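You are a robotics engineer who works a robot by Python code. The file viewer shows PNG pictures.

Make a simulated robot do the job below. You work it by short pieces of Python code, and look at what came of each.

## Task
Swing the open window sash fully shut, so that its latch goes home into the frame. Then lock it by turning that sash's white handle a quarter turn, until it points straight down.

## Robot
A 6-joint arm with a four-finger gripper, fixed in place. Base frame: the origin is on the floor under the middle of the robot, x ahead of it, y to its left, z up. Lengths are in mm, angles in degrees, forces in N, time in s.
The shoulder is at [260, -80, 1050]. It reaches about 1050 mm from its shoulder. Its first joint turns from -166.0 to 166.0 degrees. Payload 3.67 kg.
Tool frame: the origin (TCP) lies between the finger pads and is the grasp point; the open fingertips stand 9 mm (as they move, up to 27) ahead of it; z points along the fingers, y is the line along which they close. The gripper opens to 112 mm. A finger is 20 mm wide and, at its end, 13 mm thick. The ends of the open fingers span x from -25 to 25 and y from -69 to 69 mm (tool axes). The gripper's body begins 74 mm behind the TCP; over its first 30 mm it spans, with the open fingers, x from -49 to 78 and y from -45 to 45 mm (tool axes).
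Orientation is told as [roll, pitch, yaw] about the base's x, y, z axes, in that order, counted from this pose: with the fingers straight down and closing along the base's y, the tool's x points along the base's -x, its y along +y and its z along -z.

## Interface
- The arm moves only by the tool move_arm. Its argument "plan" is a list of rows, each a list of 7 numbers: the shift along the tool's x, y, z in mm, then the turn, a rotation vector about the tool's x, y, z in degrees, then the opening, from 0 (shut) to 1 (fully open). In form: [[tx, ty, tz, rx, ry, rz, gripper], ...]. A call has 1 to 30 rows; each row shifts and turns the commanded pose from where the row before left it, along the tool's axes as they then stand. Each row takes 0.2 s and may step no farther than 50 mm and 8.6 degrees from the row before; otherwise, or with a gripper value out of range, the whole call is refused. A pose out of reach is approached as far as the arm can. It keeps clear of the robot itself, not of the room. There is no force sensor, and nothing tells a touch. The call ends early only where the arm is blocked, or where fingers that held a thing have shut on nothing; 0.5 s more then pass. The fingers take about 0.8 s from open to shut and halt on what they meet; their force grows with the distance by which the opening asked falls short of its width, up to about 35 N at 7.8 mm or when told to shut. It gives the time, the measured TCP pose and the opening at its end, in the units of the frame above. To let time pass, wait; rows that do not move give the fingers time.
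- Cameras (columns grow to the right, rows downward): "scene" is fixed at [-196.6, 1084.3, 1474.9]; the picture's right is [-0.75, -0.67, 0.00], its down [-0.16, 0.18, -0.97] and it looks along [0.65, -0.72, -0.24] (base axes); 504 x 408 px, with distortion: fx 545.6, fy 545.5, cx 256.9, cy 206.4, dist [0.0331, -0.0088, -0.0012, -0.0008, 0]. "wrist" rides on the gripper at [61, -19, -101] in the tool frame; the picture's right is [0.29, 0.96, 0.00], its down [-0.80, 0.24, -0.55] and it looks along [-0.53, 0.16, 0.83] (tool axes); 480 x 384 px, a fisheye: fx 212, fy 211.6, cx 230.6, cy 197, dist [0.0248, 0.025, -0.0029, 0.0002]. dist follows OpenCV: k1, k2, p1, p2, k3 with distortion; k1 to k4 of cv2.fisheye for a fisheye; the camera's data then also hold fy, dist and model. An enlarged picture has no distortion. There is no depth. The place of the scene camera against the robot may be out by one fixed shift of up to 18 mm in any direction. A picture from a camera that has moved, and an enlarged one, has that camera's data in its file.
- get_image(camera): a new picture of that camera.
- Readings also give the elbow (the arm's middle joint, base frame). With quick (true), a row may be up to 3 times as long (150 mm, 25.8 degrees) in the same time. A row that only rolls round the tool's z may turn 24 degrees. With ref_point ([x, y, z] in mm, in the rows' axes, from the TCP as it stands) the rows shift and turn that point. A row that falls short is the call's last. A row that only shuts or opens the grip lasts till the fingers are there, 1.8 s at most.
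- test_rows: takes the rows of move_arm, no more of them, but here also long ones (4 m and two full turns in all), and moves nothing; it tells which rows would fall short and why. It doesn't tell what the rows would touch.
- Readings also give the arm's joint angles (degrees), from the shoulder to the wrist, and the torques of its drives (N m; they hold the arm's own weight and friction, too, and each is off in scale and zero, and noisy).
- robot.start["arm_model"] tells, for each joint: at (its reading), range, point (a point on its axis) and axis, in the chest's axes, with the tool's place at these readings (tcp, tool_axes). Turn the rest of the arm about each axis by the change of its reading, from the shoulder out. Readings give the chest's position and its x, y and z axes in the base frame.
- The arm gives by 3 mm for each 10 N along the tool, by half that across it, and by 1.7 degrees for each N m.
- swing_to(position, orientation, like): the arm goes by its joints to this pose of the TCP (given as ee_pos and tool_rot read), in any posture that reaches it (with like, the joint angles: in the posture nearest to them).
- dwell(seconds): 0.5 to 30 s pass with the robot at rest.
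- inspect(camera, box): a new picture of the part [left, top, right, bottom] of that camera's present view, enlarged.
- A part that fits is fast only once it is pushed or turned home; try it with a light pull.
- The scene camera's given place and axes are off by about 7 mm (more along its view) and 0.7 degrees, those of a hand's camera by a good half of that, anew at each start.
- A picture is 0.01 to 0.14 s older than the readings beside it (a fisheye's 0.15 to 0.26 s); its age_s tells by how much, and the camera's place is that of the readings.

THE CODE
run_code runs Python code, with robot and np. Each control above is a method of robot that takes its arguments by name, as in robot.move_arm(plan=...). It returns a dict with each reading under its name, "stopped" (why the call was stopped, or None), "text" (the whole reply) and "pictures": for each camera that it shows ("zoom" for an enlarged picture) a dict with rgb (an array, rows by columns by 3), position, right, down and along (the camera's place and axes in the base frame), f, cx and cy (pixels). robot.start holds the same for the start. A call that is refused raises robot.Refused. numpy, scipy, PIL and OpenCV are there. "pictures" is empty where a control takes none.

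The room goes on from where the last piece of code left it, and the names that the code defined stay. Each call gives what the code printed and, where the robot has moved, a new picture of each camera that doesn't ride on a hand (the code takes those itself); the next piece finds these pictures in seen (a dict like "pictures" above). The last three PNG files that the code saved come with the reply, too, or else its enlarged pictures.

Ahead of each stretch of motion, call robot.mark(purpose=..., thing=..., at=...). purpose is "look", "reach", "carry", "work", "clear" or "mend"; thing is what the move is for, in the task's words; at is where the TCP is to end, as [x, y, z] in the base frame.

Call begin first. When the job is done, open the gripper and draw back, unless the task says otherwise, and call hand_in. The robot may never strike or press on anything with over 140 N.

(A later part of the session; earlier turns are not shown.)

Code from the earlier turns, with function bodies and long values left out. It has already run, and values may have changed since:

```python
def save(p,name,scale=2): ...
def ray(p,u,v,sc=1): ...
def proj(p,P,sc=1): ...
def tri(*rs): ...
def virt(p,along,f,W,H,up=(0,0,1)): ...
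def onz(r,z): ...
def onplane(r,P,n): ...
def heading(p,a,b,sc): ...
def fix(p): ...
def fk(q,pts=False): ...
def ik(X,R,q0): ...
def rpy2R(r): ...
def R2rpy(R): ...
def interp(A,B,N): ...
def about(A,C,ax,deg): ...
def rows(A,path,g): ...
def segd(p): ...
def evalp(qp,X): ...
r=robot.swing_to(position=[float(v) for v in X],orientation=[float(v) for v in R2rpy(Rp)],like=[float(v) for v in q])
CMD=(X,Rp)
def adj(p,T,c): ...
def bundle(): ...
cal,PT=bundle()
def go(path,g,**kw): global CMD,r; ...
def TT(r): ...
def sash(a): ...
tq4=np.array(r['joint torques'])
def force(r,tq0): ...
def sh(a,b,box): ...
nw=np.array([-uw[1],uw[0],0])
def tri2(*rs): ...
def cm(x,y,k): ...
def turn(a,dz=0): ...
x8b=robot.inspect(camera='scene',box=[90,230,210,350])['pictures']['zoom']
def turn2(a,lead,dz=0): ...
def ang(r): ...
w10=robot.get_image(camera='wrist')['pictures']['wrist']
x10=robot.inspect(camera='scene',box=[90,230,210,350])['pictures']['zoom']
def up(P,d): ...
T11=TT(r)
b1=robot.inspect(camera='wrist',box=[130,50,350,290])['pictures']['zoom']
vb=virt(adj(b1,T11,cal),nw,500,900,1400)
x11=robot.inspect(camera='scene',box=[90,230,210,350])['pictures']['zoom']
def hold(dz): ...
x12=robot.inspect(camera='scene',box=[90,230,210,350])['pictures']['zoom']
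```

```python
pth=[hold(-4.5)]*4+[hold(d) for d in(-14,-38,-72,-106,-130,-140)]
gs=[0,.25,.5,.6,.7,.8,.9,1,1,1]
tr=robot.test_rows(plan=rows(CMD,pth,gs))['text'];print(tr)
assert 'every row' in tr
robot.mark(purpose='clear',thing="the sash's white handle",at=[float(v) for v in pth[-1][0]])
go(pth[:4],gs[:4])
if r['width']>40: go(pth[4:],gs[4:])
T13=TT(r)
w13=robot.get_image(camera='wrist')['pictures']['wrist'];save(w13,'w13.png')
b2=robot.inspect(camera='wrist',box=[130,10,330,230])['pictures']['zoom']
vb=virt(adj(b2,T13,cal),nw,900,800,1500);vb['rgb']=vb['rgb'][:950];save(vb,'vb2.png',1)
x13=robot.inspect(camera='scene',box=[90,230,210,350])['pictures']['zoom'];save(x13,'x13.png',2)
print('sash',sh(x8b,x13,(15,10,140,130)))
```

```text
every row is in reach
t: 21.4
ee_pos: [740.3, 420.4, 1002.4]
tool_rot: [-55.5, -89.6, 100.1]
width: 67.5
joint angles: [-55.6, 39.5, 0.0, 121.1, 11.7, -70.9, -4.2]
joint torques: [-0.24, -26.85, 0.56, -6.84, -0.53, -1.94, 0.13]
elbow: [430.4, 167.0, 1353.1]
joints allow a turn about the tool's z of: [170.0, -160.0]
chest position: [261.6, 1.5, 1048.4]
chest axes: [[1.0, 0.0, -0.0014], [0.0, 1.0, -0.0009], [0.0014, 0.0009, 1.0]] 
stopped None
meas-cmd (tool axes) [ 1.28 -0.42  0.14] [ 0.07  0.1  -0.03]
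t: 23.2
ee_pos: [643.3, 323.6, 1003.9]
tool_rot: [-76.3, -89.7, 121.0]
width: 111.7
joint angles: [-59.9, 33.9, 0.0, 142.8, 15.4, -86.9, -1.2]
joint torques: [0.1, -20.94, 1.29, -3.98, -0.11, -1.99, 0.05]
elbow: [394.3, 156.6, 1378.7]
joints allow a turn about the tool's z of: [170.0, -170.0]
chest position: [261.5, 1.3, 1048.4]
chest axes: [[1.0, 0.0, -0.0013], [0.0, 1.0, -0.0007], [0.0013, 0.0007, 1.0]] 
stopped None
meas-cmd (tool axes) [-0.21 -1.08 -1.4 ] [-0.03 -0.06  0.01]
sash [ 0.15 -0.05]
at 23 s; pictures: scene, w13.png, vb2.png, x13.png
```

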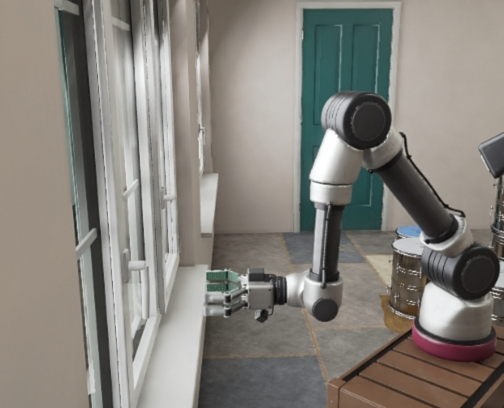

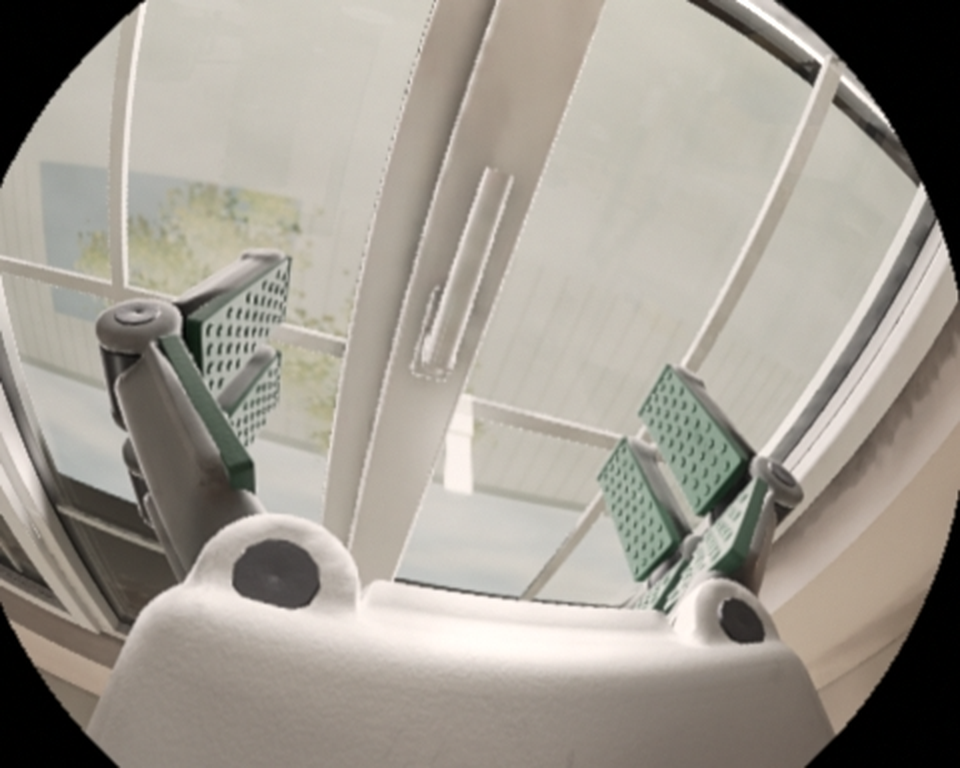

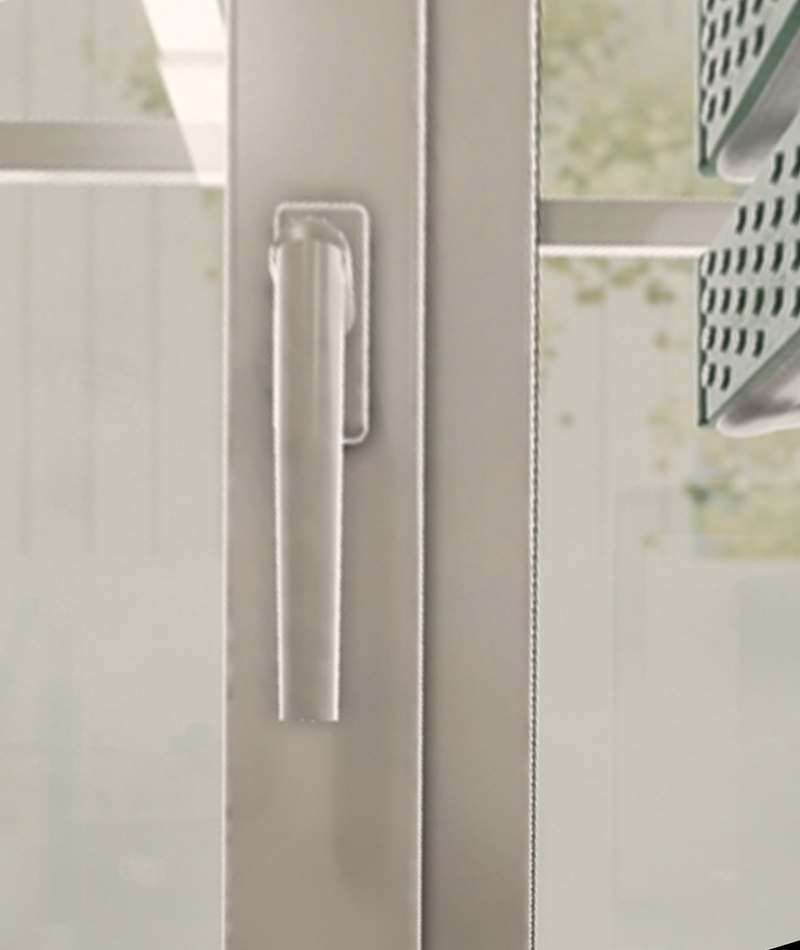

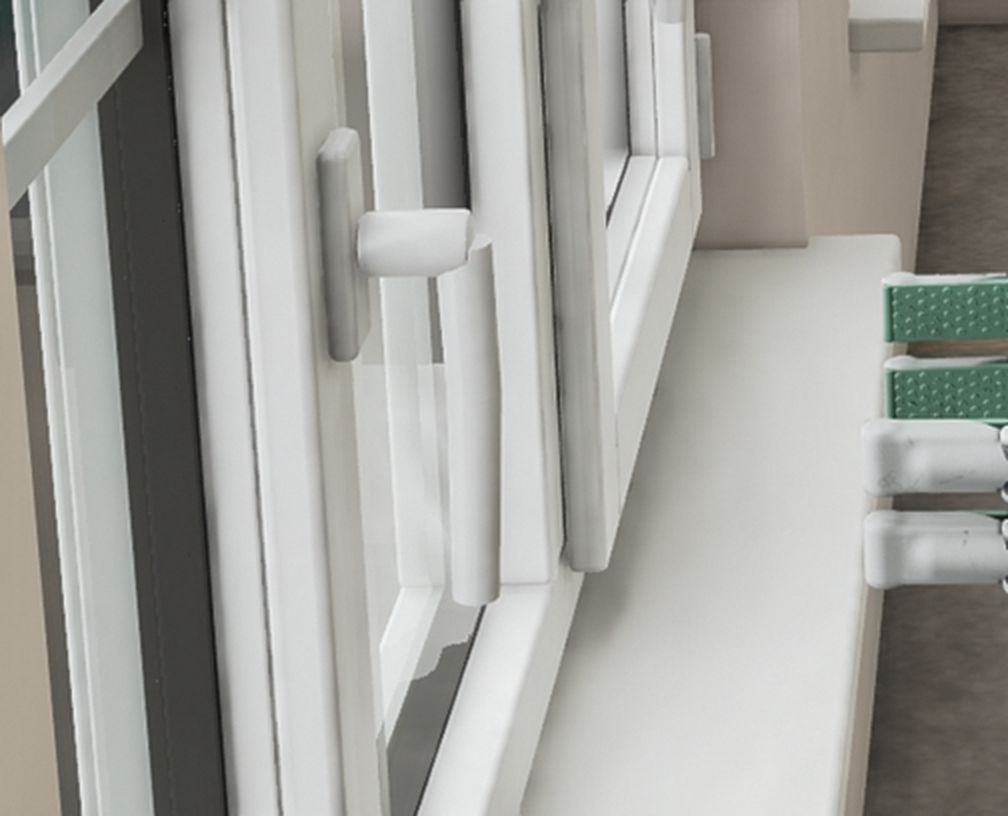

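Request:
hand_in()

```text
Handed in.
```

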